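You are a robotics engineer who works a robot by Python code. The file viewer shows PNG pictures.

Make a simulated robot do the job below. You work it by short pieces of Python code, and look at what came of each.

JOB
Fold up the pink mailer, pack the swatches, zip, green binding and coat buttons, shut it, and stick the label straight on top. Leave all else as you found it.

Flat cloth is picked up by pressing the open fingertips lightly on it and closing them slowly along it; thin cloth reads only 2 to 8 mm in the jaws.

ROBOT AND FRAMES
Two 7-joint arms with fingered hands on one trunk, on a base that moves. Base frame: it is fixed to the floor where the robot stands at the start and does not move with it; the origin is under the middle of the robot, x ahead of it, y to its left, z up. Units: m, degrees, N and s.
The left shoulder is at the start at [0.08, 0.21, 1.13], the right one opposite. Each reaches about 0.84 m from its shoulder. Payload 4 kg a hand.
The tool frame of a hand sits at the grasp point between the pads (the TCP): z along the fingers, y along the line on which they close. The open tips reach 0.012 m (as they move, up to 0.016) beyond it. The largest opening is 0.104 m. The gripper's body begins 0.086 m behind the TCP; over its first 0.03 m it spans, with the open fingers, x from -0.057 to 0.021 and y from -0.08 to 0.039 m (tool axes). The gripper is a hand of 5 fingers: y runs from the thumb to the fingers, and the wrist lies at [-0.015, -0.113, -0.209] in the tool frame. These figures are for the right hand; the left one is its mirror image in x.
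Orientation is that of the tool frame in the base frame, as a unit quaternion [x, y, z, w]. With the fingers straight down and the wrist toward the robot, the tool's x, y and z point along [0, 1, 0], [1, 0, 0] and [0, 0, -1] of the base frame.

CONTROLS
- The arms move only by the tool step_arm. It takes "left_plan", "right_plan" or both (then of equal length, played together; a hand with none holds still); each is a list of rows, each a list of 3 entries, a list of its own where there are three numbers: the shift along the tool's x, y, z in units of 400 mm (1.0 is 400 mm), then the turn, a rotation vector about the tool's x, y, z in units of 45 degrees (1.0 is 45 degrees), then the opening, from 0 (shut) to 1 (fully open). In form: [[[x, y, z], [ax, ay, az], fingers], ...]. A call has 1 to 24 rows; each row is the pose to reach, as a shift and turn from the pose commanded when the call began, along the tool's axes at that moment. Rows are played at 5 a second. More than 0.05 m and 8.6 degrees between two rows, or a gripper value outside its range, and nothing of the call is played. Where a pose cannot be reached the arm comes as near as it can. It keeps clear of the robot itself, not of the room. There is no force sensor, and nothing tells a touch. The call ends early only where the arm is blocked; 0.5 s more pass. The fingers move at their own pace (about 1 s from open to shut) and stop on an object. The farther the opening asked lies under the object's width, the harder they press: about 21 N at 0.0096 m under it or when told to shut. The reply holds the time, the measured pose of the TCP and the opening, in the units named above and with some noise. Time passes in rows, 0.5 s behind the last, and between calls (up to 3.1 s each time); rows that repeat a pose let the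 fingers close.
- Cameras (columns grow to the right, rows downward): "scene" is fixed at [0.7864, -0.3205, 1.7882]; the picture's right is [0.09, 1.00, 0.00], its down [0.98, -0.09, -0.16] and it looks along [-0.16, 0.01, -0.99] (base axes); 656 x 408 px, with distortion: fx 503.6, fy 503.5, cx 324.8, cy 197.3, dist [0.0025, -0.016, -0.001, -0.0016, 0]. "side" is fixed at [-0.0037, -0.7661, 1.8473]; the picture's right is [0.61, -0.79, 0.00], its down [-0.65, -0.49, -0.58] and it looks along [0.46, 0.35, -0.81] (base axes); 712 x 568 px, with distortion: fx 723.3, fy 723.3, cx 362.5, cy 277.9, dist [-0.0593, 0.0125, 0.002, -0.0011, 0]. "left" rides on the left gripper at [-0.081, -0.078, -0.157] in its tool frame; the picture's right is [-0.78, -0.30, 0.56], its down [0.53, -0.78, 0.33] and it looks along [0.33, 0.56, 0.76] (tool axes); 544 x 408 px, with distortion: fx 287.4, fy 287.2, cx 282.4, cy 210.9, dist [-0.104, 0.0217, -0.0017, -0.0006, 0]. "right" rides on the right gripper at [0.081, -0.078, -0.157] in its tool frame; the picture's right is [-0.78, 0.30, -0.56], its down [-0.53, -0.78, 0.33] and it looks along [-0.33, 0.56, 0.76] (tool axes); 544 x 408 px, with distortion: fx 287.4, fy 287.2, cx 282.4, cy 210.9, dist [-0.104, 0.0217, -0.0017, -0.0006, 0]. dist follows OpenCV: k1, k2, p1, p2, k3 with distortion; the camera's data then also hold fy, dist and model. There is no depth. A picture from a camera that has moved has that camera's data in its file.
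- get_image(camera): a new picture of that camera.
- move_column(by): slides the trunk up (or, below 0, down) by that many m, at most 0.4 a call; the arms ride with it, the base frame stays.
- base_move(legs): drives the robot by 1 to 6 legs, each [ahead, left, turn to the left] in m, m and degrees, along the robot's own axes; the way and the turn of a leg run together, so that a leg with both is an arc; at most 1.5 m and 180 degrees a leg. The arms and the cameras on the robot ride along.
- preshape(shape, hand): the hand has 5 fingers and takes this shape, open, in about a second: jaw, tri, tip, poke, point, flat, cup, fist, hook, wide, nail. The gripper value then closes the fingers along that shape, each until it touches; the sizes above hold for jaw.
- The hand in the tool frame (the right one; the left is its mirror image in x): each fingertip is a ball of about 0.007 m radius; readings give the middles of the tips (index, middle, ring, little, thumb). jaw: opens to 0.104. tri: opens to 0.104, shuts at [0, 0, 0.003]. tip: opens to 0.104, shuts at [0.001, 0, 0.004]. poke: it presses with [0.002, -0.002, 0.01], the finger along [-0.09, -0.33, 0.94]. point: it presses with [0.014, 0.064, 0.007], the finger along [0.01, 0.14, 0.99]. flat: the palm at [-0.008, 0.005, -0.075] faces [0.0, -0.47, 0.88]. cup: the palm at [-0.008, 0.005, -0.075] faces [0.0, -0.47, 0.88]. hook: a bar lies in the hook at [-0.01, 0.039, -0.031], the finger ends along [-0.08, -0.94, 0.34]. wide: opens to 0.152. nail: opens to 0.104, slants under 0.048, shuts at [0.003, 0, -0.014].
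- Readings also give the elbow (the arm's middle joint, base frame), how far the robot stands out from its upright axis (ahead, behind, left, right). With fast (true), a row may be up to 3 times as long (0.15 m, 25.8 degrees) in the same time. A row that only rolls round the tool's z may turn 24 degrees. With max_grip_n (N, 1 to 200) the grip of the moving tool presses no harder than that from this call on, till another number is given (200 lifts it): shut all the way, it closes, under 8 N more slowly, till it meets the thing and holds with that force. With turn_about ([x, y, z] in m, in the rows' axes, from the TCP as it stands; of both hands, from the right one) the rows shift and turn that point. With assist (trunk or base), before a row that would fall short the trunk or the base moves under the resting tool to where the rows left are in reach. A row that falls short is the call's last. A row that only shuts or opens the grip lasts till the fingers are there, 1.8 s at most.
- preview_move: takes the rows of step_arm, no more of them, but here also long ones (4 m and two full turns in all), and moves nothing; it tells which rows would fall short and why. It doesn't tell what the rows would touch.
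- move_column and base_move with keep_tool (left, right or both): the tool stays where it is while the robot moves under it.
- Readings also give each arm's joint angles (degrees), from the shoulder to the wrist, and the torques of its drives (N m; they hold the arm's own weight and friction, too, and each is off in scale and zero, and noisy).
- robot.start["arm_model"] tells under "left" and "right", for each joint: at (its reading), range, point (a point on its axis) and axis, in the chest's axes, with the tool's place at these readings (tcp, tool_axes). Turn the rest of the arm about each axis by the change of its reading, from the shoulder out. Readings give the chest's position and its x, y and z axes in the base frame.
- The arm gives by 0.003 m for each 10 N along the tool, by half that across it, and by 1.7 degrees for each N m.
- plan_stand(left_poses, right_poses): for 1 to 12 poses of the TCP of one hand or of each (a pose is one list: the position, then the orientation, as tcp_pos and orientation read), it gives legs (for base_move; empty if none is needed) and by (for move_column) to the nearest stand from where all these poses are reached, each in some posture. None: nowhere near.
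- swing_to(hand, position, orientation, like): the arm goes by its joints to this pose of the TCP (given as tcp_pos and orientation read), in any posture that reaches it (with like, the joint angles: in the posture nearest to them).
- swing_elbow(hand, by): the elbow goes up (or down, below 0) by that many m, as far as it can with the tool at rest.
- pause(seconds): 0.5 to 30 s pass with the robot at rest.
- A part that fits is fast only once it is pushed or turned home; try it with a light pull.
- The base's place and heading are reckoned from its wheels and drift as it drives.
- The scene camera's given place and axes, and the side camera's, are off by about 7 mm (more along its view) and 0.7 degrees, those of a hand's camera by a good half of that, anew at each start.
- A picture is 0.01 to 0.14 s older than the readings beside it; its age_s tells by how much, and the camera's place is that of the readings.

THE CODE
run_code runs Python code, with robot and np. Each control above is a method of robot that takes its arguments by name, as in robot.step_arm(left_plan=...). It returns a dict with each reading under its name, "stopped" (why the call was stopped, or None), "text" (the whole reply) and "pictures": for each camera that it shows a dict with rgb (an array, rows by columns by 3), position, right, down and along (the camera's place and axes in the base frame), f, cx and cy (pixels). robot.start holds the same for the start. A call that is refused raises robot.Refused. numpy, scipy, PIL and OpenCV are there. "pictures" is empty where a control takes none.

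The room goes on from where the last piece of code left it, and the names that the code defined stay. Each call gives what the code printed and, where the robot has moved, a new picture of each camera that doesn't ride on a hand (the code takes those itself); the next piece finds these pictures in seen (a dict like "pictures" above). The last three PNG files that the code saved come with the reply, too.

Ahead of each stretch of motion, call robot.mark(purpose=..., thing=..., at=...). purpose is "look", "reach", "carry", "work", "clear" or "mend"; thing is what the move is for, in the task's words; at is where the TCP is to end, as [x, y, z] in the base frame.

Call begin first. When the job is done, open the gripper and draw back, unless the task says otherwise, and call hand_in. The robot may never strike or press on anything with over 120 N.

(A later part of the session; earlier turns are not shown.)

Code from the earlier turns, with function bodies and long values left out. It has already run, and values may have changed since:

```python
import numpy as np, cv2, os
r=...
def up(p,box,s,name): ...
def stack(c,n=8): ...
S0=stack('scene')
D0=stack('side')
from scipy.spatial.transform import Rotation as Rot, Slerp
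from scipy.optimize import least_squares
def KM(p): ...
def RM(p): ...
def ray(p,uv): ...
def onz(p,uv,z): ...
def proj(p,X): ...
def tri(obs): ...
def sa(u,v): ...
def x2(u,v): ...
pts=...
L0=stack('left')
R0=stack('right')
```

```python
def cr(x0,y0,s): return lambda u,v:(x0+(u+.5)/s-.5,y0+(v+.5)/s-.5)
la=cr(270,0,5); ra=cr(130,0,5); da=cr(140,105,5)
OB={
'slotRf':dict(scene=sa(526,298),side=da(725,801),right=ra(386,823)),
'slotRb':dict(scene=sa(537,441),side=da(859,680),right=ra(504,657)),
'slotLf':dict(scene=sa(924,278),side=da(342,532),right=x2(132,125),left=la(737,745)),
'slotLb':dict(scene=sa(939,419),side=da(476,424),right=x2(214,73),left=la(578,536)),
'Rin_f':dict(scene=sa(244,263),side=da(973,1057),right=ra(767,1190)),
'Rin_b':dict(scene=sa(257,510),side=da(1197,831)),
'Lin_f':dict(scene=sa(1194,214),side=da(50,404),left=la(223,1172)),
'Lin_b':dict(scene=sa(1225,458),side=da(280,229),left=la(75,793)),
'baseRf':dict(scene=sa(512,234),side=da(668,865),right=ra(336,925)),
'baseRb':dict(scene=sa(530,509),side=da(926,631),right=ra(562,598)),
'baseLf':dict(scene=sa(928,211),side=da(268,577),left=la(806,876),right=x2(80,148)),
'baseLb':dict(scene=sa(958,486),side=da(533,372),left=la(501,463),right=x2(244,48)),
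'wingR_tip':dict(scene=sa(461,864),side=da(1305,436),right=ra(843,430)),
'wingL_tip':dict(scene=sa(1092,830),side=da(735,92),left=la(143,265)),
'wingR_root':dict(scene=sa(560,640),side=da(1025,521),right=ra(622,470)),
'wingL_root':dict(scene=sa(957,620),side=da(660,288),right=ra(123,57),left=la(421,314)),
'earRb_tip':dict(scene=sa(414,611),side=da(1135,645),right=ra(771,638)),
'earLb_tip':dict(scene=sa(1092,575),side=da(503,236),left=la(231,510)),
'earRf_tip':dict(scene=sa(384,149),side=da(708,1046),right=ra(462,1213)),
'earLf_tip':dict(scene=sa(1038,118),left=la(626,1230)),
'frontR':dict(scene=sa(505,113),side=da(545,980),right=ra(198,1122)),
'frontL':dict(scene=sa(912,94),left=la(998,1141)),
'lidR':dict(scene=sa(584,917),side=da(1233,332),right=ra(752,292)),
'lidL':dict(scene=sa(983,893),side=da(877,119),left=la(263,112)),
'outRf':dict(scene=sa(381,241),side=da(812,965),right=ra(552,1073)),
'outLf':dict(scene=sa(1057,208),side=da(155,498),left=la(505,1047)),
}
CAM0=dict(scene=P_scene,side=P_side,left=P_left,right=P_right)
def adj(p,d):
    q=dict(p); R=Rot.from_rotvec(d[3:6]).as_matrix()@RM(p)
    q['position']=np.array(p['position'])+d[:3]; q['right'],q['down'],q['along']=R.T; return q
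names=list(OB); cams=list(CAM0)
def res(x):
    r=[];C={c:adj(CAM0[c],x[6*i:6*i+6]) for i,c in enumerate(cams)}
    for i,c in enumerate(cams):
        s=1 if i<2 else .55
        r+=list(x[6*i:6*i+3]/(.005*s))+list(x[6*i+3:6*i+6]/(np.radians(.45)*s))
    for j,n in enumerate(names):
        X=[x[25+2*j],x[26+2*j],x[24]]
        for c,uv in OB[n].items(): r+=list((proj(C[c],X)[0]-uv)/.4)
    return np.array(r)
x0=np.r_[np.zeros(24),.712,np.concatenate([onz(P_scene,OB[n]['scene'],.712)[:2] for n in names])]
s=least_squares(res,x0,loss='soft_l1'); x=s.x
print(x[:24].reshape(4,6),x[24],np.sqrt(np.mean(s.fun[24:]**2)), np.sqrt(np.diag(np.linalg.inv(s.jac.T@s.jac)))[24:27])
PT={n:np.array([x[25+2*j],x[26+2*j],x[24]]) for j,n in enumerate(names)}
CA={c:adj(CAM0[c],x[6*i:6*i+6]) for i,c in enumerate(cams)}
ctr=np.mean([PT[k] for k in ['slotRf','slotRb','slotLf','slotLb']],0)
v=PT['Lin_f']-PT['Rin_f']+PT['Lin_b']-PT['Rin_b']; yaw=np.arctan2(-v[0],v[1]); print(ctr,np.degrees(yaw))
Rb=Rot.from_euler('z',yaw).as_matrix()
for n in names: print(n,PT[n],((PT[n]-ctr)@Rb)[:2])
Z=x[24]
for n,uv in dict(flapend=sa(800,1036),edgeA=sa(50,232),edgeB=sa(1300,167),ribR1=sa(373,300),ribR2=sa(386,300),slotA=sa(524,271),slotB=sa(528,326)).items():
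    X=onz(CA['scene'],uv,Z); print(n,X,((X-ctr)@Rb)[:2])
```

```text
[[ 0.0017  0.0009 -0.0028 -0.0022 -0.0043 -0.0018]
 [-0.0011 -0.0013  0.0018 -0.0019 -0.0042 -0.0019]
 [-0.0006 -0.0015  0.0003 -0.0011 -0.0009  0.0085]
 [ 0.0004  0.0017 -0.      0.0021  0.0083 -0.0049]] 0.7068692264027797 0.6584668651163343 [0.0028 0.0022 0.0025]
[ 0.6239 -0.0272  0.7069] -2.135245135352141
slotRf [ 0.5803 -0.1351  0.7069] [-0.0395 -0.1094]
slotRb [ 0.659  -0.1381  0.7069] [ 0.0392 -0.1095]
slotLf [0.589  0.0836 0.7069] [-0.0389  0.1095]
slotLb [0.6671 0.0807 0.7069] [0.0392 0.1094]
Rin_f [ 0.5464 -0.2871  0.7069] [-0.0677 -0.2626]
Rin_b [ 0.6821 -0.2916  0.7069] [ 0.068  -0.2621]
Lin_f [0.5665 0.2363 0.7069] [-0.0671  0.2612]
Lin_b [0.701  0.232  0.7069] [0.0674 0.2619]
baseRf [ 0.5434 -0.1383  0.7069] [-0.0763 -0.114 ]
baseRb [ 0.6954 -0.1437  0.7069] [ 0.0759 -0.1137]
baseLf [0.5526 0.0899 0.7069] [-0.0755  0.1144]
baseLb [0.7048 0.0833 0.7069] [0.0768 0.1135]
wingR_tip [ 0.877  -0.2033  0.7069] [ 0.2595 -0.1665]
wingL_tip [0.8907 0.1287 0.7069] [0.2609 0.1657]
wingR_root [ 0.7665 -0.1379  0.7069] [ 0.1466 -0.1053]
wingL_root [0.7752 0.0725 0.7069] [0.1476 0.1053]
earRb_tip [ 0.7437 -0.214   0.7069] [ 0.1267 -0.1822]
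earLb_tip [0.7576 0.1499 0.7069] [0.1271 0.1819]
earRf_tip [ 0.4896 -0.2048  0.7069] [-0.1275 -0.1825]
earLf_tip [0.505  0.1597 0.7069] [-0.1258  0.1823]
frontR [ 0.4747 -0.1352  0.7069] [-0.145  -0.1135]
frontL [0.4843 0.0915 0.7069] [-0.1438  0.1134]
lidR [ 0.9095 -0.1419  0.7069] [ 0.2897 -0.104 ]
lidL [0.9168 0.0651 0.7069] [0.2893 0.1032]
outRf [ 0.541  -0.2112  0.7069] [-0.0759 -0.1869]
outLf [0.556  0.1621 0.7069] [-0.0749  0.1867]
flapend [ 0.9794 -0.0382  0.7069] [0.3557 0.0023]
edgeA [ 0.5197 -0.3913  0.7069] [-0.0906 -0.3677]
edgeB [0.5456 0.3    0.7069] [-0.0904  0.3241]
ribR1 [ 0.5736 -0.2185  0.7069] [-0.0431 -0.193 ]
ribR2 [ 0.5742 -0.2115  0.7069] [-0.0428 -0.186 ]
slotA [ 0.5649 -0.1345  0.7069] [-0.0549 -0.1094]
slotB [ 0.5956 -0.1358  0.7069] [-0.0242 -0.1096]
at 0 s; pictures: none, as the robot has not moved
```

```python
AM=robot.start['arm_model']
def fk(h,q,full=False):
    m=AM[h]; R=np.eye(3); t=np.zeros(3); P=[];A=[]
    for i in range(7):
        a=np.array(m['axis'][i]);a=a/np.linalg.norm(a); p=np.array(m['point'][i])
        P.append(R@p+t);A.append(R@a)
        Ri=Rot.from_rotvec(a*np.radians(q[i]-m['at'][i])).as_matrix()
        t=R@(p-Ri@p)+t; R=R@Ri
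    pos=R@np.array(m['tcp'])+t; RR=R@np.array(m['tool_axes']).T
    return (pos,RR,np.array(P),np.array(A)) if full else (pos,RR)
for n,o in {
 'label_FR':[(CA['scene'],sa(88,590)),(CA['side'],x2(866,518))],
 'label_FL':[(CA['scene'],sa(239,562)),(CA['side'],x2(793,481)),(CA['right'],ra(1076,745))],
 'label_BL':[(CA['scene'],sa(283,793)),(CA['side'],x2(853,405)),(CA['right'],ra(1108,535))],
 'label_BR':[(CA['scene'],sa(127,821)),(CA['side'],x2(921,438)),(CA['right'],ra(1241,648))],
 'disp_BL':[(CA['scene'],sa(332,838)),(CA['side'],x2(848,384)),(CA['right'],ra(1071,468))],
 'disp_BR':[(CA['scene'],sa(95,882)),(CA['side'],x2(951,431))],
 'disp_FL':[(CA['scene'],sa(292,620)),(CA['right'],ra(1040,648))],
 'zip_FL':[(CA['scene'],sa(1219,507)),(CA['side'],da(345,199)),(CA['left'],la(73,696))],
 'zip_FR':[(CA['scene'],sa(1134,508)),(CA['side'],da(409,243)),(CA['left'],la(193,620))],
 'zip_BR':[(CA['scene'],sa(1151,717)),(CA['side'],da(587,113)),(CA['left'],la(97,405))],
 'zip_BL':[(CA['scene'],sa(1238,715)),(CA['side'],da(522,68))],
 'card_topL':[(CA['scene'],cr(0,190,4)(977,481)),(CA['side'],x2(1022,348)),(CA['right'],x2(997,213))],
 'card_botL':[(CA['scene'],cr(0,190,4)(1084,163)),(CA['side'],x2(871,614))],
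 'card_botR':[(CA['scene'],cr(0,190,4)(343,87)),(CA['side'],x2(1208,914))],
 'frame_FR':[(CA['scene'],sa(1275,208)),(CA['side'],x2(280,338)),(CA['left'],x2(565,485))],
 }.items(): print(n,tri(o))
for n,uv in dict(bind=(1206,438),sw=(1315,545),but=(1420,555),tabfar=(1256,1093),back=(1100,295)).items(): print(n,onz(CA['side'],x2(*uv),.712))
print('card top R',onz(CA['scene'],(0,284),.96))
```

```text
label_FR (array([ 0.722 , -0.3825,  0.7775]), [array([-0.3,  0.2]), array([-0.4, -0.1])])
label_FL (array([ 0.7146, -0.3053,  0.7803]), [array([ 0.1, -0.1]), array([0.1, 0.2]), array([ 0.1, -0.2])])
label_BL (array([ 0.8291, -0.2953,  0.7796]), [array([-0.5, -0.1]), array([-0.1, -0.1]), array([-0.3, -0.3])])
label_BR (array([ 0.8355, -0.3716,  0.7792]), [array([ 0. , -0.2]), array([ 0.2, -0.3]), array([-0.2,  0.2])])
disp_BL (array([ 0.853 , -0.2733,  0.7758]), [array([-0.5, -0.1]), array([-0.1, -0.4]), array([-0.3,  0. ])])
disp_BR (array([ 0.8634, -0.3893,  0.7755]), [array([ 0.3, -0.2]), array([ 0.3, -0. ])])
disp_FL (array([ 0.7456, -0.2821,  0.7782]), [array([-0.1, -0.1]), array([-0.1, -0.1])])
zip_FL (array([0.7285, 0.219 , 0.7126]), [array([-0.7,  0.1]), array([-0.3, -0.3]), array([-0.3,  0.2])])
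zip_FR (array([0.7249, 0.1758, 0.7115]), [array([0.2, 0.1]), array([-0.2,  0.4]), array([-0.2, -0.5])])
zip_BR (array([0.8345, 0.1673, 0.7133]), [array([ 0.6, -0.2]), array([0.3, 0.3]), array([ 0. , -0.2])])
zip_BL (array([0.8378, 0.2112, 0.7152]), [array([ 0.1, -0.1]), array([ 0., -0.])])
card_topL (array([ 0.8248, -0.4546,  0.9679]), [array([-0.8, -1. ]), array([ 0.3, -1.1]), array([-1.2,  0. ])])
card_botL (array([ 0.6771, -0.4271,  0.7104]), [array([ 0.3, -0.2]), array([0.4, 0. ])])
card_botR (array([ 0.6003, -0.8183,  0.7126]), [array([ 1. , -0.5]), array([ 1.3, -0. ])])
frame_FR (array([0.5721, 0.2709, 0.7273]), [array([0.1, 0.2]), array([-1.1,  0.9]), array([-0.5, -2.1])])
bind [ 1.0693 -0.582   0.712 ]
sw [ 1.0102 -0.7303  0.712 ]
but [ 1.0634 -0.8193  0.712 ]
tabfar [ 0.4896 -0.9134  0.712 ]
back [ 1.1881 -0.3927  0.712 ]
card top R [ 0.7508 -0.8446  0.96  ]
at 0 s; pictures: none, as the robot has not moved
```

```python
RD=np.array([[0,1,0],[1,0,0],[0,0,-1.]]).T
def ori(yaw=0,pitch=0,roll=0):
    # yaw about base z; pitch>0 lifts the fingers forward; roll about the (yawed) forward axis
    return (Rot.from_euler('z',yaw,degrees=True)*Rot.from_euler('x',roll,degrees=True)*Rot.from_euler('y',-pitch,degrees=True)).as_matrix()@RD
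def quat(R): return Rot.from_matrix(R).as_quat()
def ik(h,pos,R,chest,q0=None,w=0.02):
    m=AM[h]; lo,hi=np.array(m['range']).T; q0=np.array(m['at'] if q0 is None else q0,float)
    def f(q):
        p,RR=fk(h,q); return np.r_[(p+chest-pos)*1000,np.degrees(Rot.from_matrix(RR@R.T).as_rotvec())*3,w*(q-q0)]
    s=least_squares(f,np.clip(q0,lo+2,hi-2),bounds=(lo+1,hi-1))
    p,RR,P,A=fk(h,s.x,True)
    return s.x.round(0),round(np.linalg.norm(s.fun[:3]),1),round(np.linalg.norm(s.fun[3:6])/3,1),(P[3]+chest).round(2)
B0=ctr.copy(); BY=np.degrees(yaw)
def W(x,y,z): return B0+Rot.from_euler('z',BY,degrees=True).apply([x,y,z])
tipF=np.array([0.0,0.106,-0.019])
tests=[('left','front start',W(-.11,.05,-.015),ori(-25,5),tipF),('left','front end',W(-.05,.05,.055),ori(-25,5),tipF),
('right','hold',W(.05,-.04,.01),ori(30),np.zeros(3)),('right','pinch',W(-.076,0,.05),ori(0),np.zeros(3)),('right','pinch up',W(-.076,0,.15),ori(0),np.zeros(3)),('right','pinch tilt',W(-.076,0,.05),ori(0,-10),np.zeros(3)),
('left','wing',W(.21,.13,.01),ori(-90,0),tipF),('left','wing top',W(.05,.10,.13),ori(-90,0),tipF),
('left','side',W(-.03,.23,.01),ori(-90,0),tipF),('left','side pinch',W(0,.11,.03),ori(-90,0),np.zeros(3)),('right','side pinch',W(0,-.11,.03),ori(90,0),np.zeros(3))]
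for d,cz in [(0,1.13),(.12,1.13),(.2,1.13),(.2,1.2)]:
    print('stand',d,cz)
    for h,n,p,R,t in tests: print('  ',h,n,ik(h,p-R@t,R,np.array([d,0,cz])))
```

```text
stand 0 1.13
   left front start (array([ -5.,  -8., -11.,  99.,   7., -50., -13.]), np.float64(0.0), np.float64(0.0), array([0.02, 0.22, 0.84]))
   left front end (array([ -5.,   7., -10.,  99.,   9., -65., -10.]), np.float64(0.0), np.float64(0.0), array([0.1 , 0.21, 0.83]))
   right hold (array([ -9.,  48.,   2.,  41.,  15., -55., -28.]), np.float64(0.0), np.float64(0.0), array([ 0.28, -0.18,  0.91]))
   right pinch (array([-19.,  27.,  -9.,  82., -13., -75.,  28.]), np.float64(0.0), np.float64(0.0), array([ 0.19, -0.17,  0.85]))
   right pinch up (array([-20.,  37.,  -8.,  89., -12., -92.,  24.]), np.float64(0.0), np.float64(0.0), array([ 0.23, -0.16,  0.88]))
   right pinch tilt (array([-20.,  34.,  -6.,  74.,  -8., -83.,  24.]), np.float64(0.0), np.float64(0.0), array([ 0.22, -0.16,  0.87]))
   left wing (array([   5.,   69.,   19.,    3.,   22.,  -47., -113.]), np.float64(95.5), np.float64(32.2), array([0.35, 0.23, 1.  ]))
   left wing top (array([   7.,   79.,   15.,    3.,   21.,  -84., -102.]), np.float64(10.3), np.float64(4.7), array([0.37, 0.24, 1.05]))
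   left side (array([  21.,   67.,   14.,    3.,   20.,  -83., -120.]), np.float64(8.0), np.float64(3.7), array([0.33, 0.3 , 1.  ]))
   left side pinch (array([ -3.,  67.,  13.,  10.,  26., -79., -98.]), np.float64(0.1), np.float64(0.0), array([0.35, 0.19, 1.  ]))
   right side pinch (array([   2.,   64.,   13.,   17.,   25.,  -85., -101.]), np.float64(0.1), np.float64(0.0), array([ 0.34, -0.22,  0.98]))
stand 0.12 1.13
   left front start (array([ -9., -32., -12., 113.,  -1., -40.,  -7.]), np.float64(0.0), np.float64(0.0), array([0.03, 0.24, 0.88]))
   left front end (array([ -7., -17., -12., 119.,   1., -61.,  -7.]), np.float64(0.0), np.float64(0.0), array([0.09, 0.23, 0.85]))
   right hold (array([ -8.,  23.,  -3.,  78.,  13., -66., -20.]), np.float64(0.0), np.float64(0.0), array([ 0.3 , -0.2 ,  0.85]))
   right pinch (array([-21.,   8., -16., 105., -19., -83.,  35.]), np.float64(0.0), np.float64(0.0), array([ 0.22, -0.21,  0.83]))
   right pinch up (array([ -24.,   22.,  -14.,  113.,  -17., -103.,   30.]), np.float64(0.0), np.float64(0.0), array([ 0.29, -0.18,  0.84]))
   right pinch tilt (array([-22.,  16., -12., 100., -11., -93.,  31.]), np.float64(0.0), np.float64(0.0), array([ 0.26, -0.19,  0.84]))
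   left wing (array([   8.,   68.,   17.,    3.,   22.,  -64., -111.]), np.float64(38.6), np.float64(16.0), array([0.47, 0.24, 1.  ]))
   left wing top (array([   9.,   50.,    0.,   56.,   38., -108.,  -87.]), np.float64(0.0), np.float64(0.0), array([0.41, 0.24, 0.92]))
   left side (array([  27.,   38.,    0.,   52.,   34., -107., -112.]), np.float64(0.0), np.float64(0.0), array([0.35, 0.29, 0.88]))
   left side pinch (array([  1.,  35.,  -4.,  66.,  39., -96., -81.]), np.float64(0.0), np.float64(0.0), array([0.35, 0.21, 0.87]))
   right side pinch (array([   4.,   33.,    2.,   68.,   37., -102.,  -88.]), np.float64(0.0), np.float64(0.0), array([ 0.35, -0.22,  0.87]))
stand 0.2 1.13
   left front start (array([ -9., -49., -16., 117., -11., -28.,  -3.]), np.float64(0.0), np.float64(0.0), array([0.04, 0.25, 0.95]))
   left front end (array([-11., -35., -15., 127.,  -7., -51.,  -2.]), np.float64(0.0), np.float64(0.0), array([0.09, 0.25, 0.9 ]))
   right hold (array([ -8.,   9.,  -6.,  96.,  11., -69., -17.]), np.float64(0.0), np.float64(0.0), array([ 0.31, -0.21,  0.83]))
   right pinch (array([-24.,  -4., -23., 116., -27., -85.,  42.]), np.float64(0.0), np.float64(0.0), array([ 0.25, -0.23,  0.83]))
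   right pinch up (array([ -28.,   13.,  -21.,  125.,  -24., -110.,   36.]), np.float64(0.0), np.float64(0.0), array([ 0.32, -0.19,  0.83]))
   right pinch tilt (array([-23.,   4., -19., 113., -16., -96.,  37.]), np.float64(0.0), np.float64(0.0), array([ 0.28, -0.22,  0.83]))
   left wing (array([  10.,   67.,   15.,    3.,   22.,  -76., -111.]), np.float64(9.8), np.float64(4.4), array([0.54, 0.25, 1.  ]))
   left wing top (array([  18.,   37.,  -11.,   80.,   48., -114.,  -78.]), np.float64(0.0), np.float64(0.0), array([0.43, 0.26, 0.88]))
   left side (array([  35.,   24.,   -5.,   73.,   36., -114., -111.]), np.float64(0.0), np.float64(0.0), array([0.36, 0.27, 0.85]))
   left side pinch (array([   3.,   20.,   -7.,   87.,   40., -101.,  -77.]), np.float64(0.0), np.float64(0.0), array([0.36, 0.22, 0.84]))
   right side pinch (array([   5.,   19.,    1.,   88.,   38., -107.,  -85.]), np.float64(0.0), np.float64(0.0), array([ 0.36, -0.22,  0.84]))
stand 0.2 1.2
   left front start (array([ -7., -44., -14., 102.,  -6., -18.,  -6.]), np.float64(0.0), np.float64(0.0), array([0.06, 0.24, 1.  ]))
   left front end (array([-10., -36., -13., 114.,  -4., -38.,  -5.]), np.float64(0.0), np.float64(0.0), array([0.09, 0.25, 0.97]))
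   right hold (array([ -8.,   6.,  -6.,  85.,  12., -56., -20.]), np.float64(0.0), np.float64(0.0), array([ 0.29, -0.21,  0.9 ]))
   right pinch (array([-21.,  -9., -23., 106., -29., -71.,  46.]), np.float64(0.0), np.float64(0.0), array([ 0.22, -0.24,  0.91]))
   right pinch up (array([-25.,   0., -23., 119., -26., -92.,  40.]), np.float64(0.0), np.float64(0.0), array([ 0.27, -0.22,  0.9 ]))
   right pinch tilt (array([-21.,  -2., -20., 104., -18., -81.,  40.]), np.float64(0.0), np.float64(0.0), array([ 0.25, -0.23,  0.9 ]))
   left wing (array([   9.,   61.,   16.,    3.,   22.,  -66., -115.]), np.float64(21.2), np.float64(8.9), array([0.53, 0.24, 1.04]))
   left wing top (array([  13.,   31.,   -2.,   74.,   40., -108.,  -89.]), np.float64(0.0), np.float64(0.0), array([0.41, 0.24, 0.93]))
   left side (array([  31.,   23.,    2.,   61.,   31., -104., -120.]), np.float64(0.0), np.float64(0.0), array([0.36, 0.26, 0.92]))
   left side pinch (array([  3.,  17.,  -6.,  77.,  39., -91., -85.]), np.float64(0.0), np.float64(0.0), array([0.35, 0.22, 0.91]))
   right side pinch (array([  5.,  15.,   2.,  78.,  36., -97., -93.]), np.float64(0.0), np.float64(0.0), array([ 0.34, -0.21,  0.91]))
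at 0 s; pictures: none, as the robot has not moved
```

```python
ST=dict(robot.start); CMD={}
def meas(h): return np.array(ST[h+'_tcp_pos']),Rot.from_quat(ST[h+'_orientation']).as_matrix()
def sync(h,g=None):
    p,R=meas(h); CMD[h]=[p,R,CMD[h][2] if g is None else g]
sync('left',1.);sync('right',1.)
def upd(r):
    for k,v in r.items():
        if k not in('pictures',): ST[k]=v
    return r
def toB(p): return Rot.from_euler('z',-BY,degrees=True).apply(np.array(p)-B0)
def tips(h):
    p,R=meas(h); return p+np.array(ST[h+'_fingertips'])@R.T
def status(hs=('left','right')):
    print('t',ST['t'],'stopped',ST['stopped'],'chest',ST['chest position'])
    for h in hs:
        p,R=meas(h); print(h,'tcp',p,'B',toB(p),'err mm',((p-CMD[h][0])*1000).round(1),'ang',np.degrees(Rot.from_matrix(R@CMD[h][1].T).as_rotvec()).round(1),'w',ST[h+'_grip_width'])
        print('   q',ST[h+'_joint angles'],'tau',ST[h+'_joint torques'],'elbow',ST[h+'_elbow'])
def path(h,wps,step=.035,astep=7.5,rnd=0.0,start=None,n=None):
    """wps: (pos,R,grip) with None = as before. Rounded corners, even speed."""
    cur=list(start or CMD[h]); K=[cur]
    for w in wps:
        w=list(w)+[None]*(3-len(w)); cur=[np.array(w[0],float) if w[0] is not None else cur[0], w[1] if w[1] is not None else cur[1], w[2] if w[2] is not None else cur[2]]; K.append(cur)
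    L=[max(np.linalg.norm(b[0]-a[0])/step,np.degrees(Rot.from_matrix(b[1]@a[1].T).magnitude())/astep,abs(b[2]-a[2])/.25,1e-3) for a,b in zip(K,K[1:])]
    s=np.r_[0,np.cumsum(L)]; sl=Slerp(s,Rot.from_matrix([k[1] for k in K])); PP=np.array([k[0] for k in K]); G=[k[2] for k in K]
    N=n or int(np.ceil(s[-1]-1e-6)); out=[]
    P=lambda u:np.array([np.interp(u,s,PP[:,i]) for i in range(3)])
    for u in np.linspace(0,s[-1],N+1)[1:]:
        u=min(u,s[-1]); d=min(rnd,u,s[-1]-u)
        p=np.mean([P(v) for v in np.linspace(u-d,u+d,9)],0)
        out.append([p,sl(u).as_matrix(),float(np.interp(u,s,G))])
    return out
def rel(h,rows):
    p0,R0,_=CMD[h]
    return [[(R0.T@(p-p0)/.4).tolist(),(np.degrees(Rot.from_matrix(R0.T@R).as_rotvec())/45).tolist(),float(np.clip(g,0,1))] for p,R,g in rows]
def play(left=None,right=None,**kw):
    rows={h:list(r) for h,r in (('left',left),('right',right)) if r}
    N=max(len(r) for r in rows.values())
    for h in rows: rows[h]+= [rows[h][-1]]*(N-len(rows[h]))
    for i in range(0,N,24):
        r=upd(robot.step_arm(**{h+'_plan':rel(h,rows[h][i:i+24]) for h in rows},**kw))
        for h in rows: CMD[h]=list(rows[h][i:i+24][-1])
        if r['stopped']:
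            print('STOPPED',r['text'])
            for h in rows: sync(h)
            return False
    return True
def both(lw,rw,**kw):
    n=max(len(path('left',lw,**kw)),len(path('right',rw,**kw)))
    return path('left',lw,n=n,**kw),path('right',rw,n=n,**kw)
def prev(left=None,right=None):
    rows={h:r for h,r in (('left',left),('right',right)) if r}
    for h,r in rows.items():
        if len(r)>24: r=[r[int(round(i))] for i in np.linspace(0,len(r)-1,24)]
        print(h,robot.preview_move(**{h+'_plan':rel(h,r)})['text'][:600])
def mark(purpose,thing,at): robot.mark(purpose=purpose,thing=thing,at=[round(float(v),4) for v in at])
IM={}
def snap(c,n=3):
    ps=[robot.get_image(camera=c)['pictures'][c] for i in range(n)]
    p=dict(ps[-1]); p['rgb']=np.mean([q['rgb'].astype(float) for q in ps],0).round().astype(np.uint8)
    if c in('scene','side'):
        for k in('position','right','down','along'): p[k]=CA[c][k]
    else: p['tool']=meas(c); p['tips']=tips(c)
    IM[c]=p; return p
def look(c,name,box=None,s=2):
    p=snap(c); h,w=p['rgb'].shape[:2]; up(p,box or (0,0,w,h),s,name); return p
RL=ori(BY-20,5); RR_=ori(BY+30)
pL=W(-.175,.06,-.01)-RL@tipF; pR=W(.055,-.04,.045)
mark('reach','pink mailer front wall',pL)
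r=upd(robot.preshape(shape='flat',hand='left')); print(ST['left_fingertips'],ST['left_grip_width'])
l,r_=both([(pL+[0,.04,.09],RL,1),(pL,RL,1)],[(pR+[-.02,-.02,.05],RR_,.1),(pR,RR_,0)],rnd=1.5)
print(len(l)); prev(l,r_)
```

```text
[[-0.0115, 0.094, -0.021], [0.0106, 0.1041, -0.0179], [0.0321, 0.0951, -0.0214], [0.0531, 0.0729, -0.0331], [-0.0488, 0.0518, -0.045]] 0.0
10
left every row is in reach
left fingertips at the last pose, as now bent (base frame): [[0.435, 0.034, 0.698], [0.453, 0.05, 0.696], [0.452, 0.073, 0.699], [0.439, 0.101, 0.708], [0.38, 0.016, 0.719]]
right every row is in reach
right fingertips at the last pose, as now bent (base frame): [[0.725, -0.038, 0.75], [0.733, -0.052, 0.749], [0.741, -0.067, 0.753], [0.747, -0.082, 0.772], [0.624, -0.098, 0.751]]
at 1 s; pictures: scene, side
```

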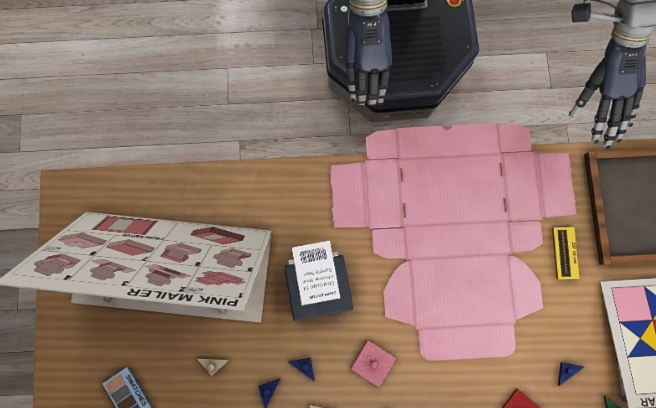

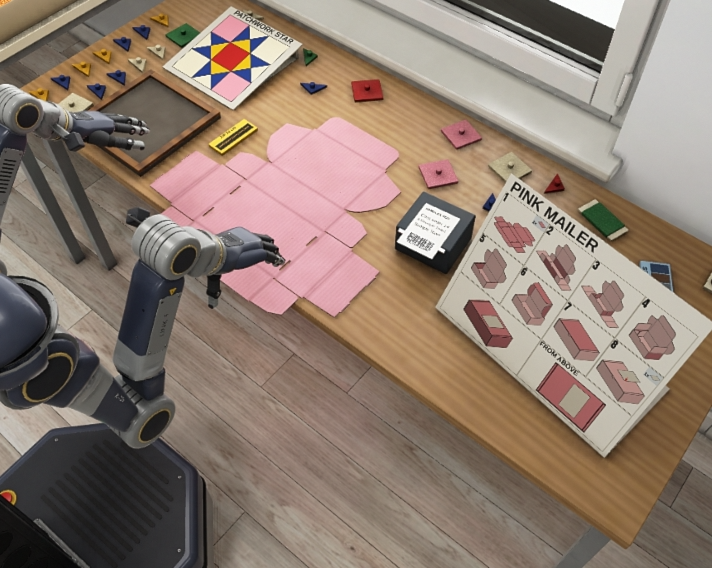

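```python
play(l,r_); status()
look('left','l.png');look('right','r.png')
print(tips('left'),tips('right'),ST['right_fingertips'])
```

```text
t 3.5 stopped None chest [0.0008, 0.0008, 1.1294]
left tcp [0.3544 0.0799 0.6689] B [-0.2733  0.097  -0.038 ] err mm [-0.5  1.5  0.2] ang [-0.  -0.1 -0.1] w 0.0
   q [-2.6, -22.8, -13.7, 109.6, 0.9, -45.6, -9.4] tau [-0.3, 0.73, -0.36, 7.11, 0.26, 0.94, 0.0] elbow [-0.055, 0.221, 0.8627]
right tcp [ 0.676  -0.0701  0.7518] B [ 0.0537 -0.0409  0.0449] err mm [-1.3 -0.9 -0.1] ang [-0.  -0.3 -0. ] w 0.0
   q [-7.0, 47.8, -3.0, 47.6, 14.9, -60.1, -21.5] tau [0.27, 10.69, 1.08, 6.42, 0.32, 0.72, 0.03] elbow [0.2891, -0.1839, 0.9131]
[[0.435  0.0346 0.6982]
 [0.455  0.0514 0.697 ]
 [0.4543 0.0741 0.7008]
 [0.4401 0.1049 0.7083]
 [0.3875 0.0221 0.7208]] [[ 0.6773 -0.0621  0.7479]
 [ 0.6847 -0.0785  0.7488]
 [ 0.6927 -0.0925  0.7516]
 [ 0.701  -0.1055  0.7638]
 [ 0.672  -0.0724  0.7492]] [[0.0065, 0.0049, 0.0039], [-0.0115, 0.0038, 0.003], [-0.0276, 0.0043, 0.0003], [-0.043, 0.0056, -0.0119], [-0.0002, -0.0046, 0.0026]]
at 4 s; pictures: scene, side, l.png, r.png
```

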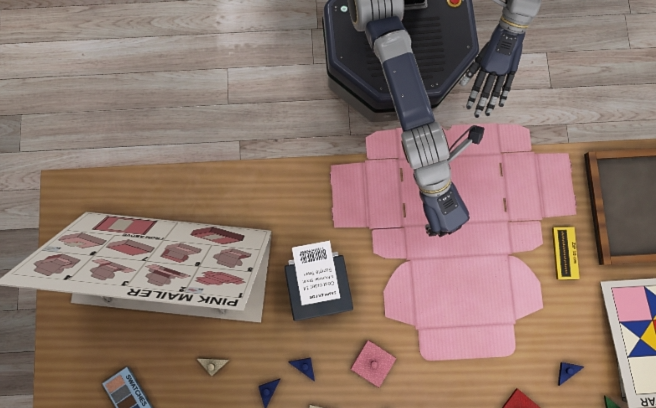

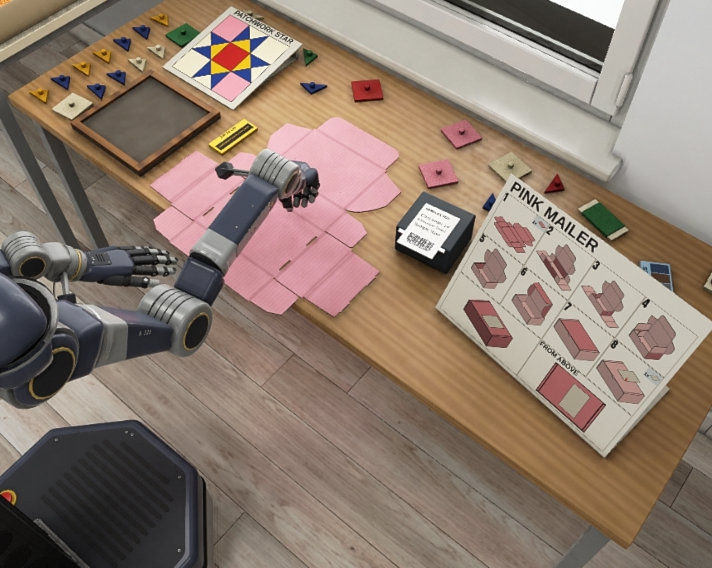

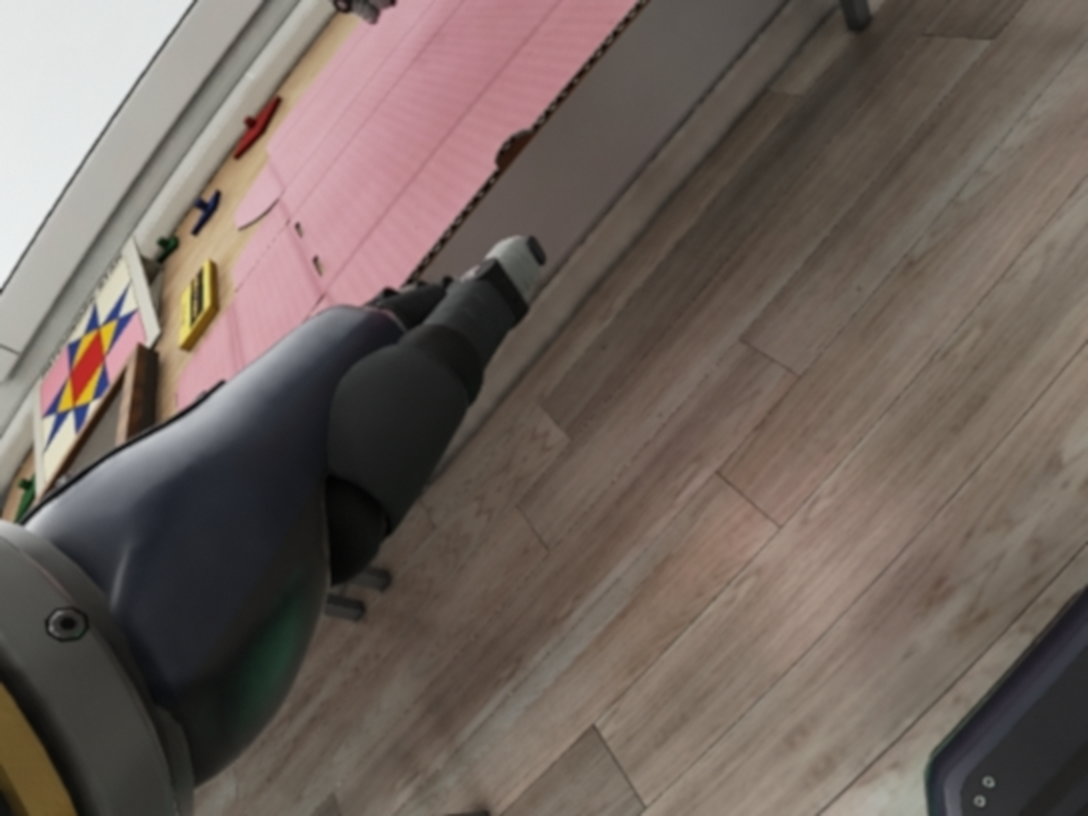

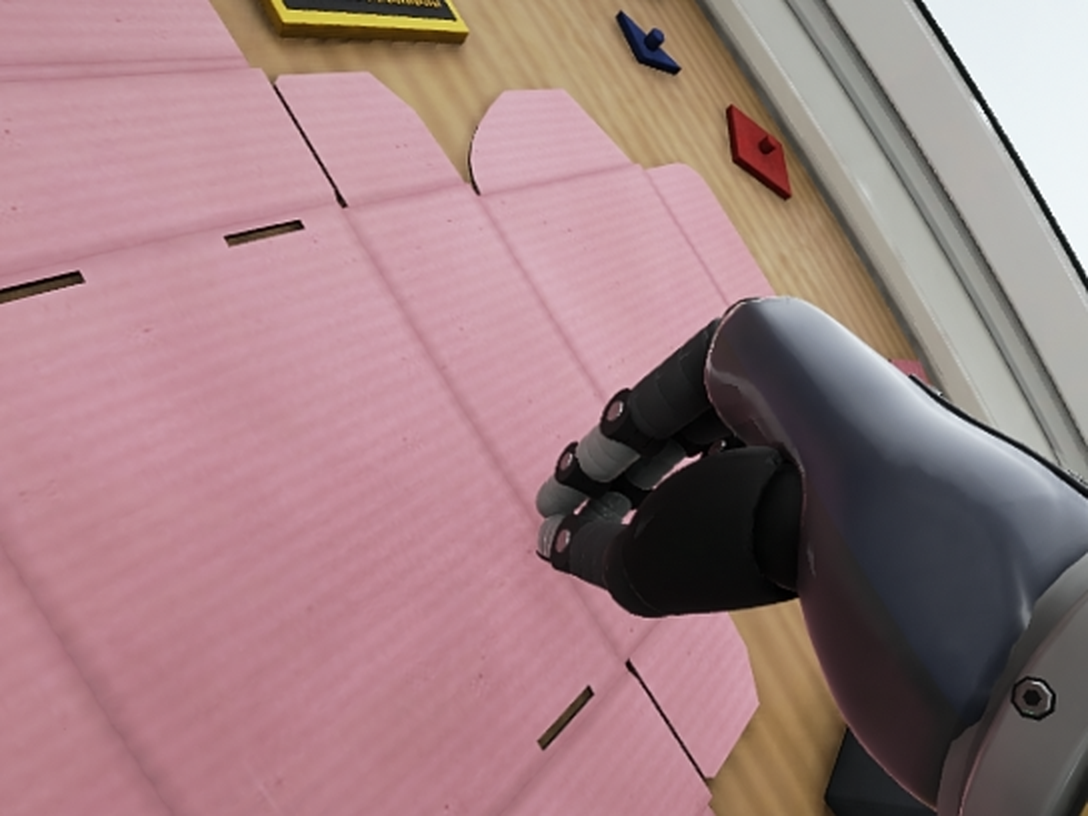

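```python
V1L=IM['left'];V1R=IM['right']
up(V1L,(100,0,340,180),6,'a.png'); up(V1R,(0,0,400,408),3,'b.png')
```

```text
at 4 s; pictures: a.png, b.png
```

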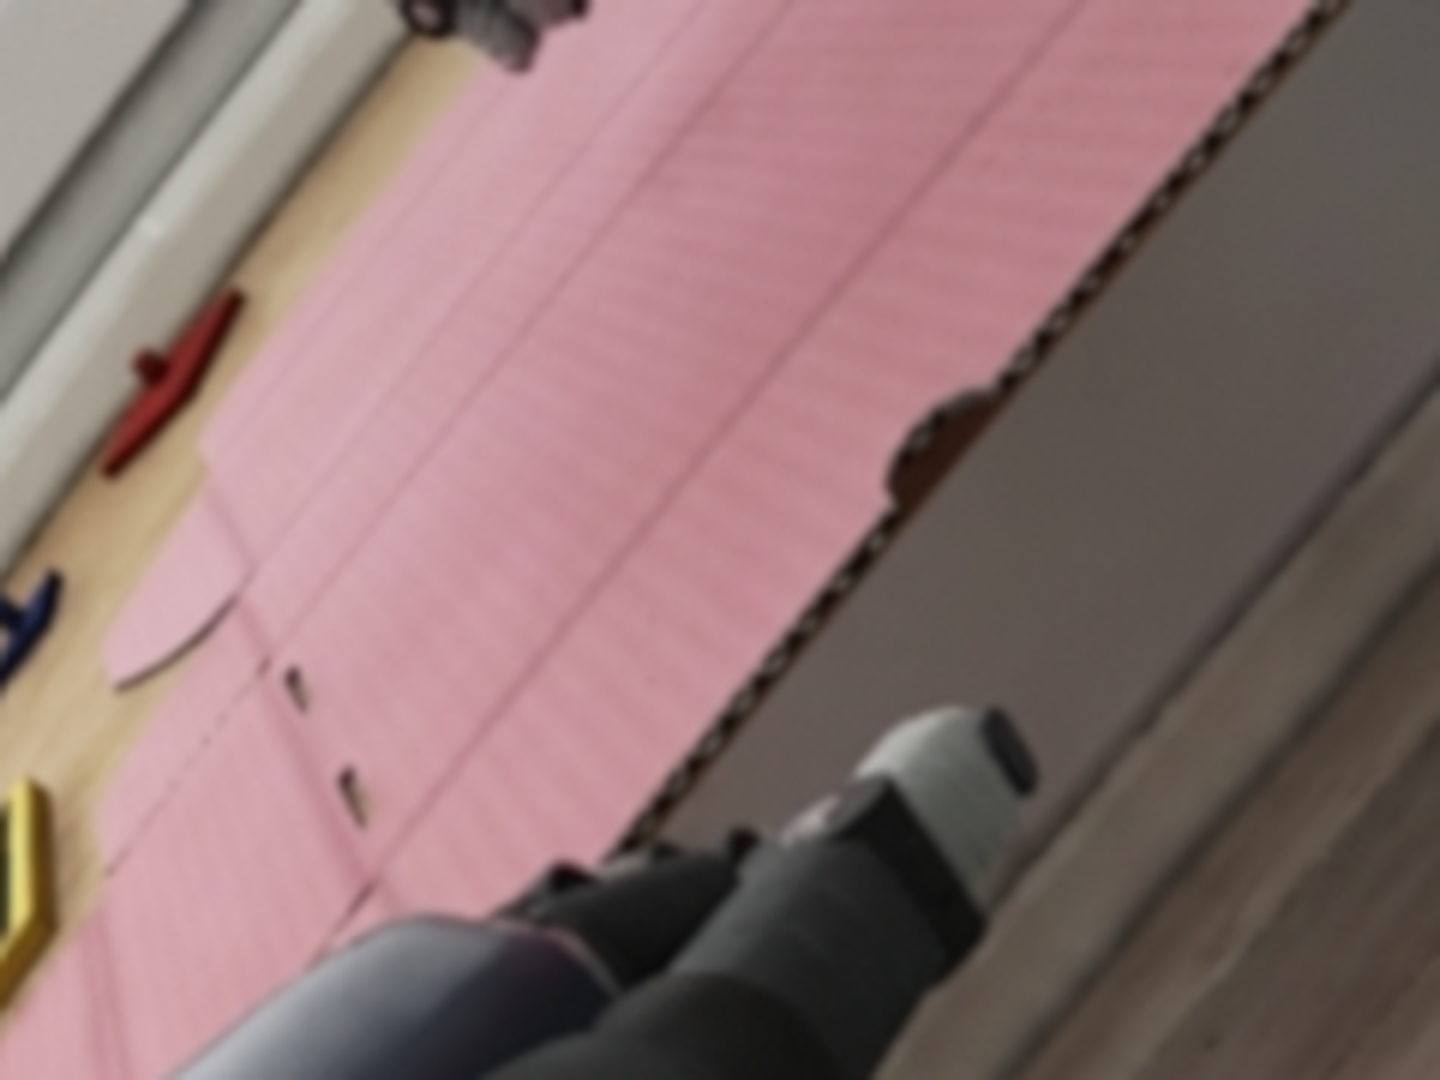

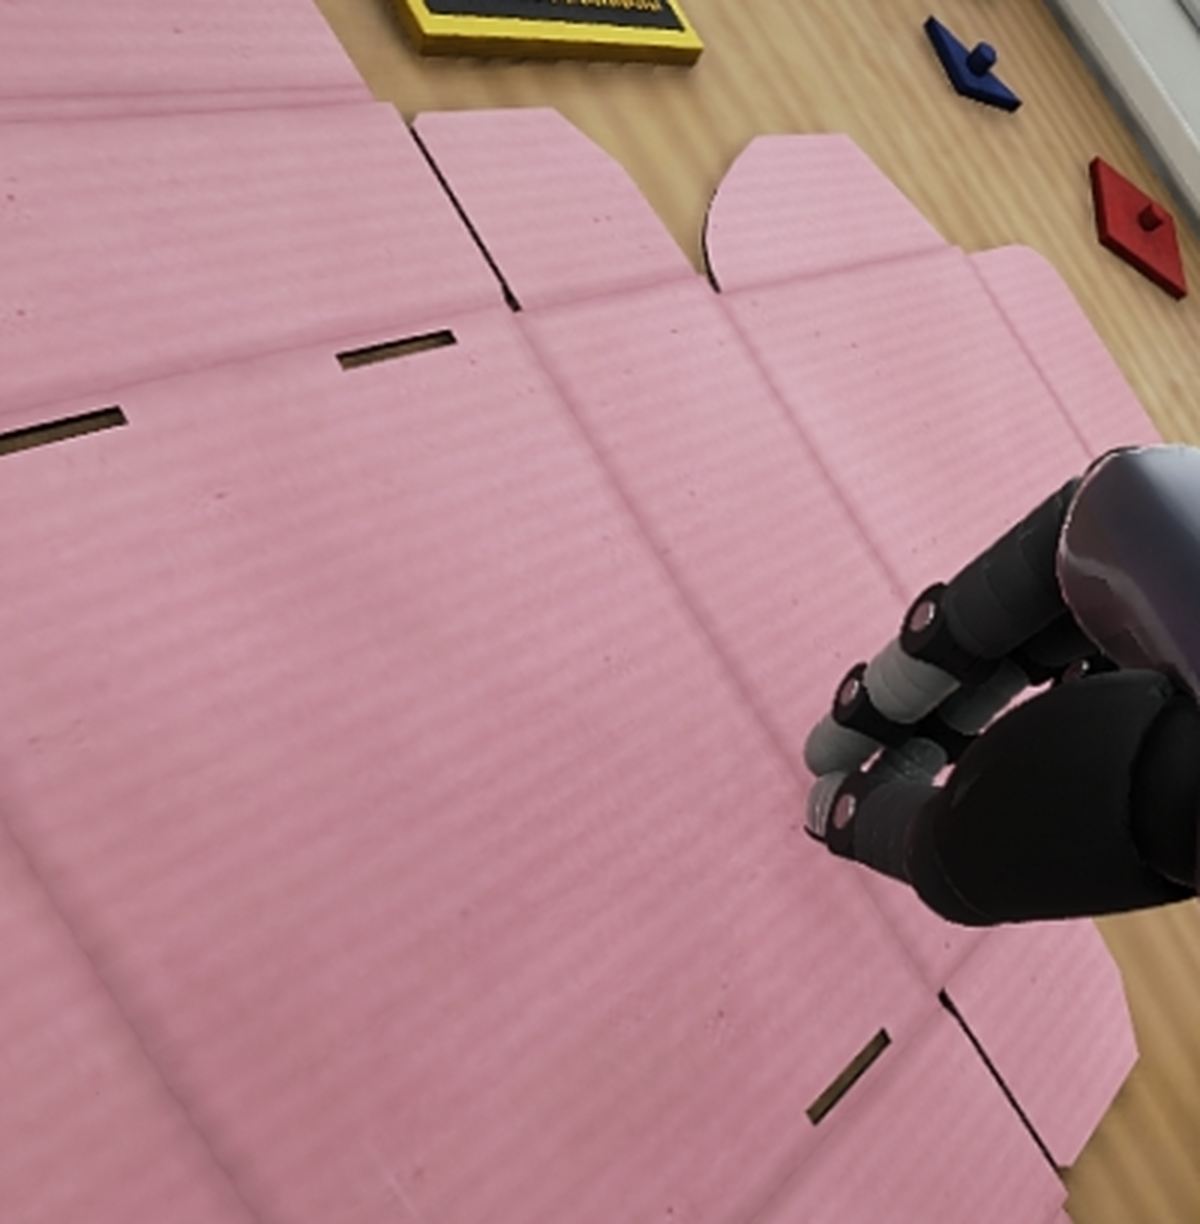

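```python
l6=cr(100,0,6); r3=cr(0,0,3)
for n,d in {'slotLb':dict(l1=l6(297,689),r1=r3(396,349)),'slotLf':dict(l1=l6(355,797)),'baseLf':dict(l1=l6(374,884)),'baseLb':dict(l1=l6(267,660),r1=r3(518,309)),
 'slotRb':dict(r1=r3(848,1076)),'baseRb':dict(r1=r3(941,991)),'wingL_tip':dict(r1=r3(846,133),l1=l6(103,640)),'wingL_root':dict(r1=r3(719,291)),'earLb_tip':dict(r1=r3(553,107)),'earRb_tip':dict(r1=r3(1139,1056)),'lidL':dict(r1=r3(962,247))}.items(): OB[n].update(d)
OB['notchL']=dict(scene=sa(727,102),l1=l6(893,509),right=x2(150,328))
OB['notchR']=dict(scene=sa(688,104),l1=l6(996,388),right=x2(189,353))
VIEWS=dict(scene=(P_scene,0),side=(P_side,1),left=(P_left,2),right=(P_right,3),l1=(V1L,2),r1=(V1R,3))
def adjc(p,d):
    R0=RM(p); q=dict(p); R=R0@Rot.from_rotvec(d[3:6]).as_matrix()
    q['position']=np.array(p['position'])+R0@d[:3]; q['right'],q['down'],q['along']=R.T; return q
names=list(OB)
def res(x):
    r=[];C={c:adjc(p,x[6*i:6*i+6]) for c,(p,i) in VIEWS.items()}
    for i in range(4):
        s=1 if i<2 else .55
        r+=list(x[6*i:6*i+3]/(.005*s))+list(x[6*i+3:6*i+6]/(np.radians(.45)*s))
    for j,n in enumerate(names):
        X=[x[25+2*j],x[26+2*j],x[24]]
        for c,uv in OB[n].items(): r+=list((proj(C[c],X)[0]-uv)/.45)
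    return np.array(r)
x0=np.r_[np.zeros(24),.707,np.concatenate([onz(P_scene,OB[n]['scene'],.71)[:2] for n in names])]
s=least_squares(res,x0,loss='soft_l1'); x=s.x
print(x[:24].reshape(4,6),x[24],np.sqrt(np.mean(s.fun[24:]**2)), np.sqrt(np.diag(np.linalg.inv(s.jac.T@s.jac)))[24:27])
PT={n:np.array([x[25+2*j],x[26+2*j],x[24]]) for j,n in enumerate(names)}
ctr=np.mean([PT[k] for k in ['slotRf','slotRb','slotLf','slotLb']],0)
v=PT['Lin_f']-PT['Rin_f']+PT['Lin_b']-PT['Rin_b']; yaw=np.arctan2(-v[0],v[1]); print(ctr,np.degrees(yaw))
B0=ctr.copy();BY=np.degrees(yaw)
for n in names: print(n,toB(PT[n])[:2])
DC=dict(zip(['scene','side','left','right'],x[:24].reshape(4,6)))
def snap(c,n=3):
    ps=[robot.get_image(camera=c)['pictures'][c] for i in range(n)]
    p=dict(ps[-1]); p['rgb']=np.mean([q['rgb'].astype(float) for q in ps],0).round().astype(np.uint8)
    raw=dict(p); p=adjc(p,DC[c]); p['raw']=raw
    if c in('left','right'): p['tool']=meas(c); p['tips']=tips(c)
    IM[c]=p; return p
CA={c:adjc(CAM0[c],DC[c]) for c in CAM0}
pr=adjc(V1R,DC['right']); print('tips in right pic x3',(proj(pr,tips('right'))+.5)*3-.5)
pl=adjc(V1L,DC['left']); print('left tips x6',(proj(pl,tips('left'))-[100,0]+.5)*6-.5,'right tips in left',(proj(pl,tips('right'))-[100,0]+.5)*6-.5)
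```

```text
[[ 0.0008  0.0017  0.0028 -0.0034 -0.0017  0.0004]
 [ 0.0004  0.0014 -0.0032  0.0019  0.0036 -0.0019]
 [ 0.0017  0.0002 -0.0042 -0.0085 -0.002  -0.0085]
 [-0.0011  0.0005 -0.0002 -0.0084 -0.0069  0.0018]] 0.7063553810168909 0.6457724098673819 [0.0022 0.0018 0.0015]
[ 0.6216 -0.0274  0.7064] -2.0441834742798433
slotRf [-0.0394 -0.1093]
slotRb [ 0.039  -0.1094]
slotLf [-0.0387  0.1094]
slotLb [0.0391 0.1093]
Rin_f [-0.0676 -0.2624]
Rin_b [ 0.0681 -0.262 ]
Lin_f [-0.0672  0.2617]
Lin_b [0.0677 0.2623]
baseRf [-0.0762 -0.1139]
baseRb [ 0.0763 -0.1132]
baseLf [-0.0753  0.1143]
baseLb [0.0768 0.1132]
wingR_tip [ 0.2595 -0.1665]
wingL_tip [0.2613 0.1657]
wingR_root [ 0.1467 -0.1053]
wingL_root [0.1476 0.1054]
earRb_tip [ 0.1271 -0.1822]
earLb_tip [0.1276 0.1823]
earRf_tip [-0.1274 -0.1823]
earLf_tip [-0.126   0.1823]
frontR [-0.1448 -0.1133]
frontL [-0.1441  0.1129]
lidR [ 0.2898 -0.104 ]
lidL [0.2898 0.1035]
outRf [-0.0758 -0.1868]
outLf [-0.0749  0.1868]
notchL [-0.1452  0.0117]
notchR [-0.1449 -0.0118]
tips in right pic x3 [[ 823.2043  754.7917]
 [ 885.3734  795.6109]
 [ 944.859   823.2483]
 [1028.4299  839.4503]
 [ 836.7313  804.9009]]
left tips x6 [[ 855.9819  877.7427]
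 [ 729.5351  929.5687]
 [ 612.9977 1044.906 ]
 [ 465.2933 1240.9677]
 [ 975.1112  813.7921]] right tips in left [[ 521.0753   40.1002]
 [ 555.4955  -20.8749]
 [ 575.473   -78.3171]
 [ 559.3843 -168.6007]
 [ 553.1402   -3.9272]]
at 4 s; pictures: none, as the robot has not moved
```

```python
def force(h,tau=None,tau0=None):
    q=ST[h+'_joint angles']; p,R,P,A=fk(h,q,True)
    J=np.array([np.cross(A[i],p-P[i]) for i in range(7)])
    d=np.array(ST[h+'_joint torques'])-np.array(tau0)
    return np.linalg.lstsq(J,-d,rcond=None)[0]
tau0=list(ST['right_joint torques'])
p=CMD['right'][0].copy(); p[2]=.7155
mark('reach','pink mailer base',p)
play(right=path('right',[(p+[0,0,.008],)],step=.015)+[[p+[0,0,.004],RR_,0],[p,RR_,0]]); status(['right'])
print(force('right',tau0=tau0),ST['right_fingertips'],tips('right'))
```

```text
t 5.6 stopped None chest [0.001, 0.0009, 1.1293]
right tcp [ 0.675  -0.0695  0.7166] B [ 0.0549 -0.0401  0.0102] err mm [-2.3 -0.3  1.1] ang [ 0.1 -0.3 -0.1] w 0.0
   q [-7.3, 46.7, -2.8, 42.7, 15.7, -54.2, -23.2] tau [0.07, 10.82, 0.69, 6.13, 0.31, 0.65, 0.06] elbow [0.2831, -0.1859, 0.9089]
[-0.4783 -0.5116  0.4696] [[0.0034, 0.0034, 0.0033], [-0.0118, 0.0056, 0.0049], [-0.0276, 0.0043, 0.0003], [-0.043, 0.0056, -0.0119], [-0.005, 0.0022, 0.0007]] [[ 0.6764 -0.0649  0.7133]
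 [ 0.6855 -0.0773  0.7117]
 [ 0.6917 -0.0919  0.7164]
 [ 0.6999 -0.105   0.7286]
 [ 0.6793 -0.0729  0.7159]]
at 6 s; pictures: scene, side
```

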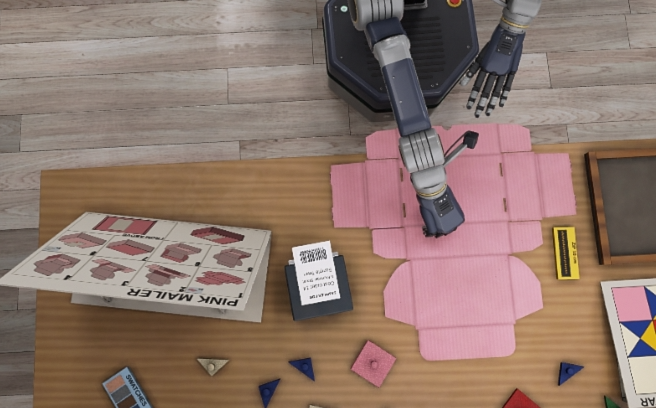

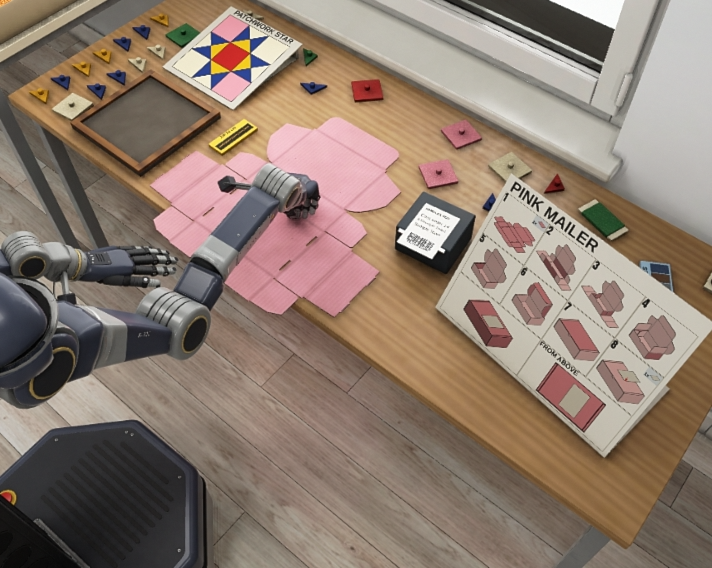

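```python
p=CMD['right'][0].copy(); p[2]=.7125
mark('work','pink mailer base',p)
play(right=[[p,RR_,0]]); status(['right'])
print(force('right',tau0=tau0),ST['right_fingertips'],tips('right'))
look('right','r.png',(150,150,400,350),4);look('left','l.png',(100,0,340,180),4)
```

```text
t 6.6 stopped None chest [0.0011, 0.0001, 1.1291]
right tcp [ 0.677  -0.0701  0.7148] B [ 0.0569 -0.0407  0.0084] err mm [-0.3 -0.9  2.3] ang [ 0.  -0.4 -0.1] w 0.0
   q [-7.2, 46.7, -2.7, 42.4, 15.8, -53.8, -23.4] tau [0.7, 9.93, 0.74, 5.19, 0.17, 0.37, -0.05] elbow [0.2831, -0.1859, 0.9089]
[-0.5376  0.4693  2.1483] [[0.0057, 0.0, 0.0025], [-0.011, 0.0066, 0.0039], [-0.0276, 0.0043, 0.0003], [-0.043, 0.0056, -0.0119], [-0.0033, 0.0028, 0.0]] [[ 0.6744 -0.0651  0.7123]
 [ 0.688  -0.0768  0.711 ]
 [ 0.6937 -0.0925  0.7146]
 [ 0.7019 -0.1056  0.7269]
 [ 0.681  -0.0717  0.7148]]
at 7 s; pictures: scene, side, r.png, l.png
```

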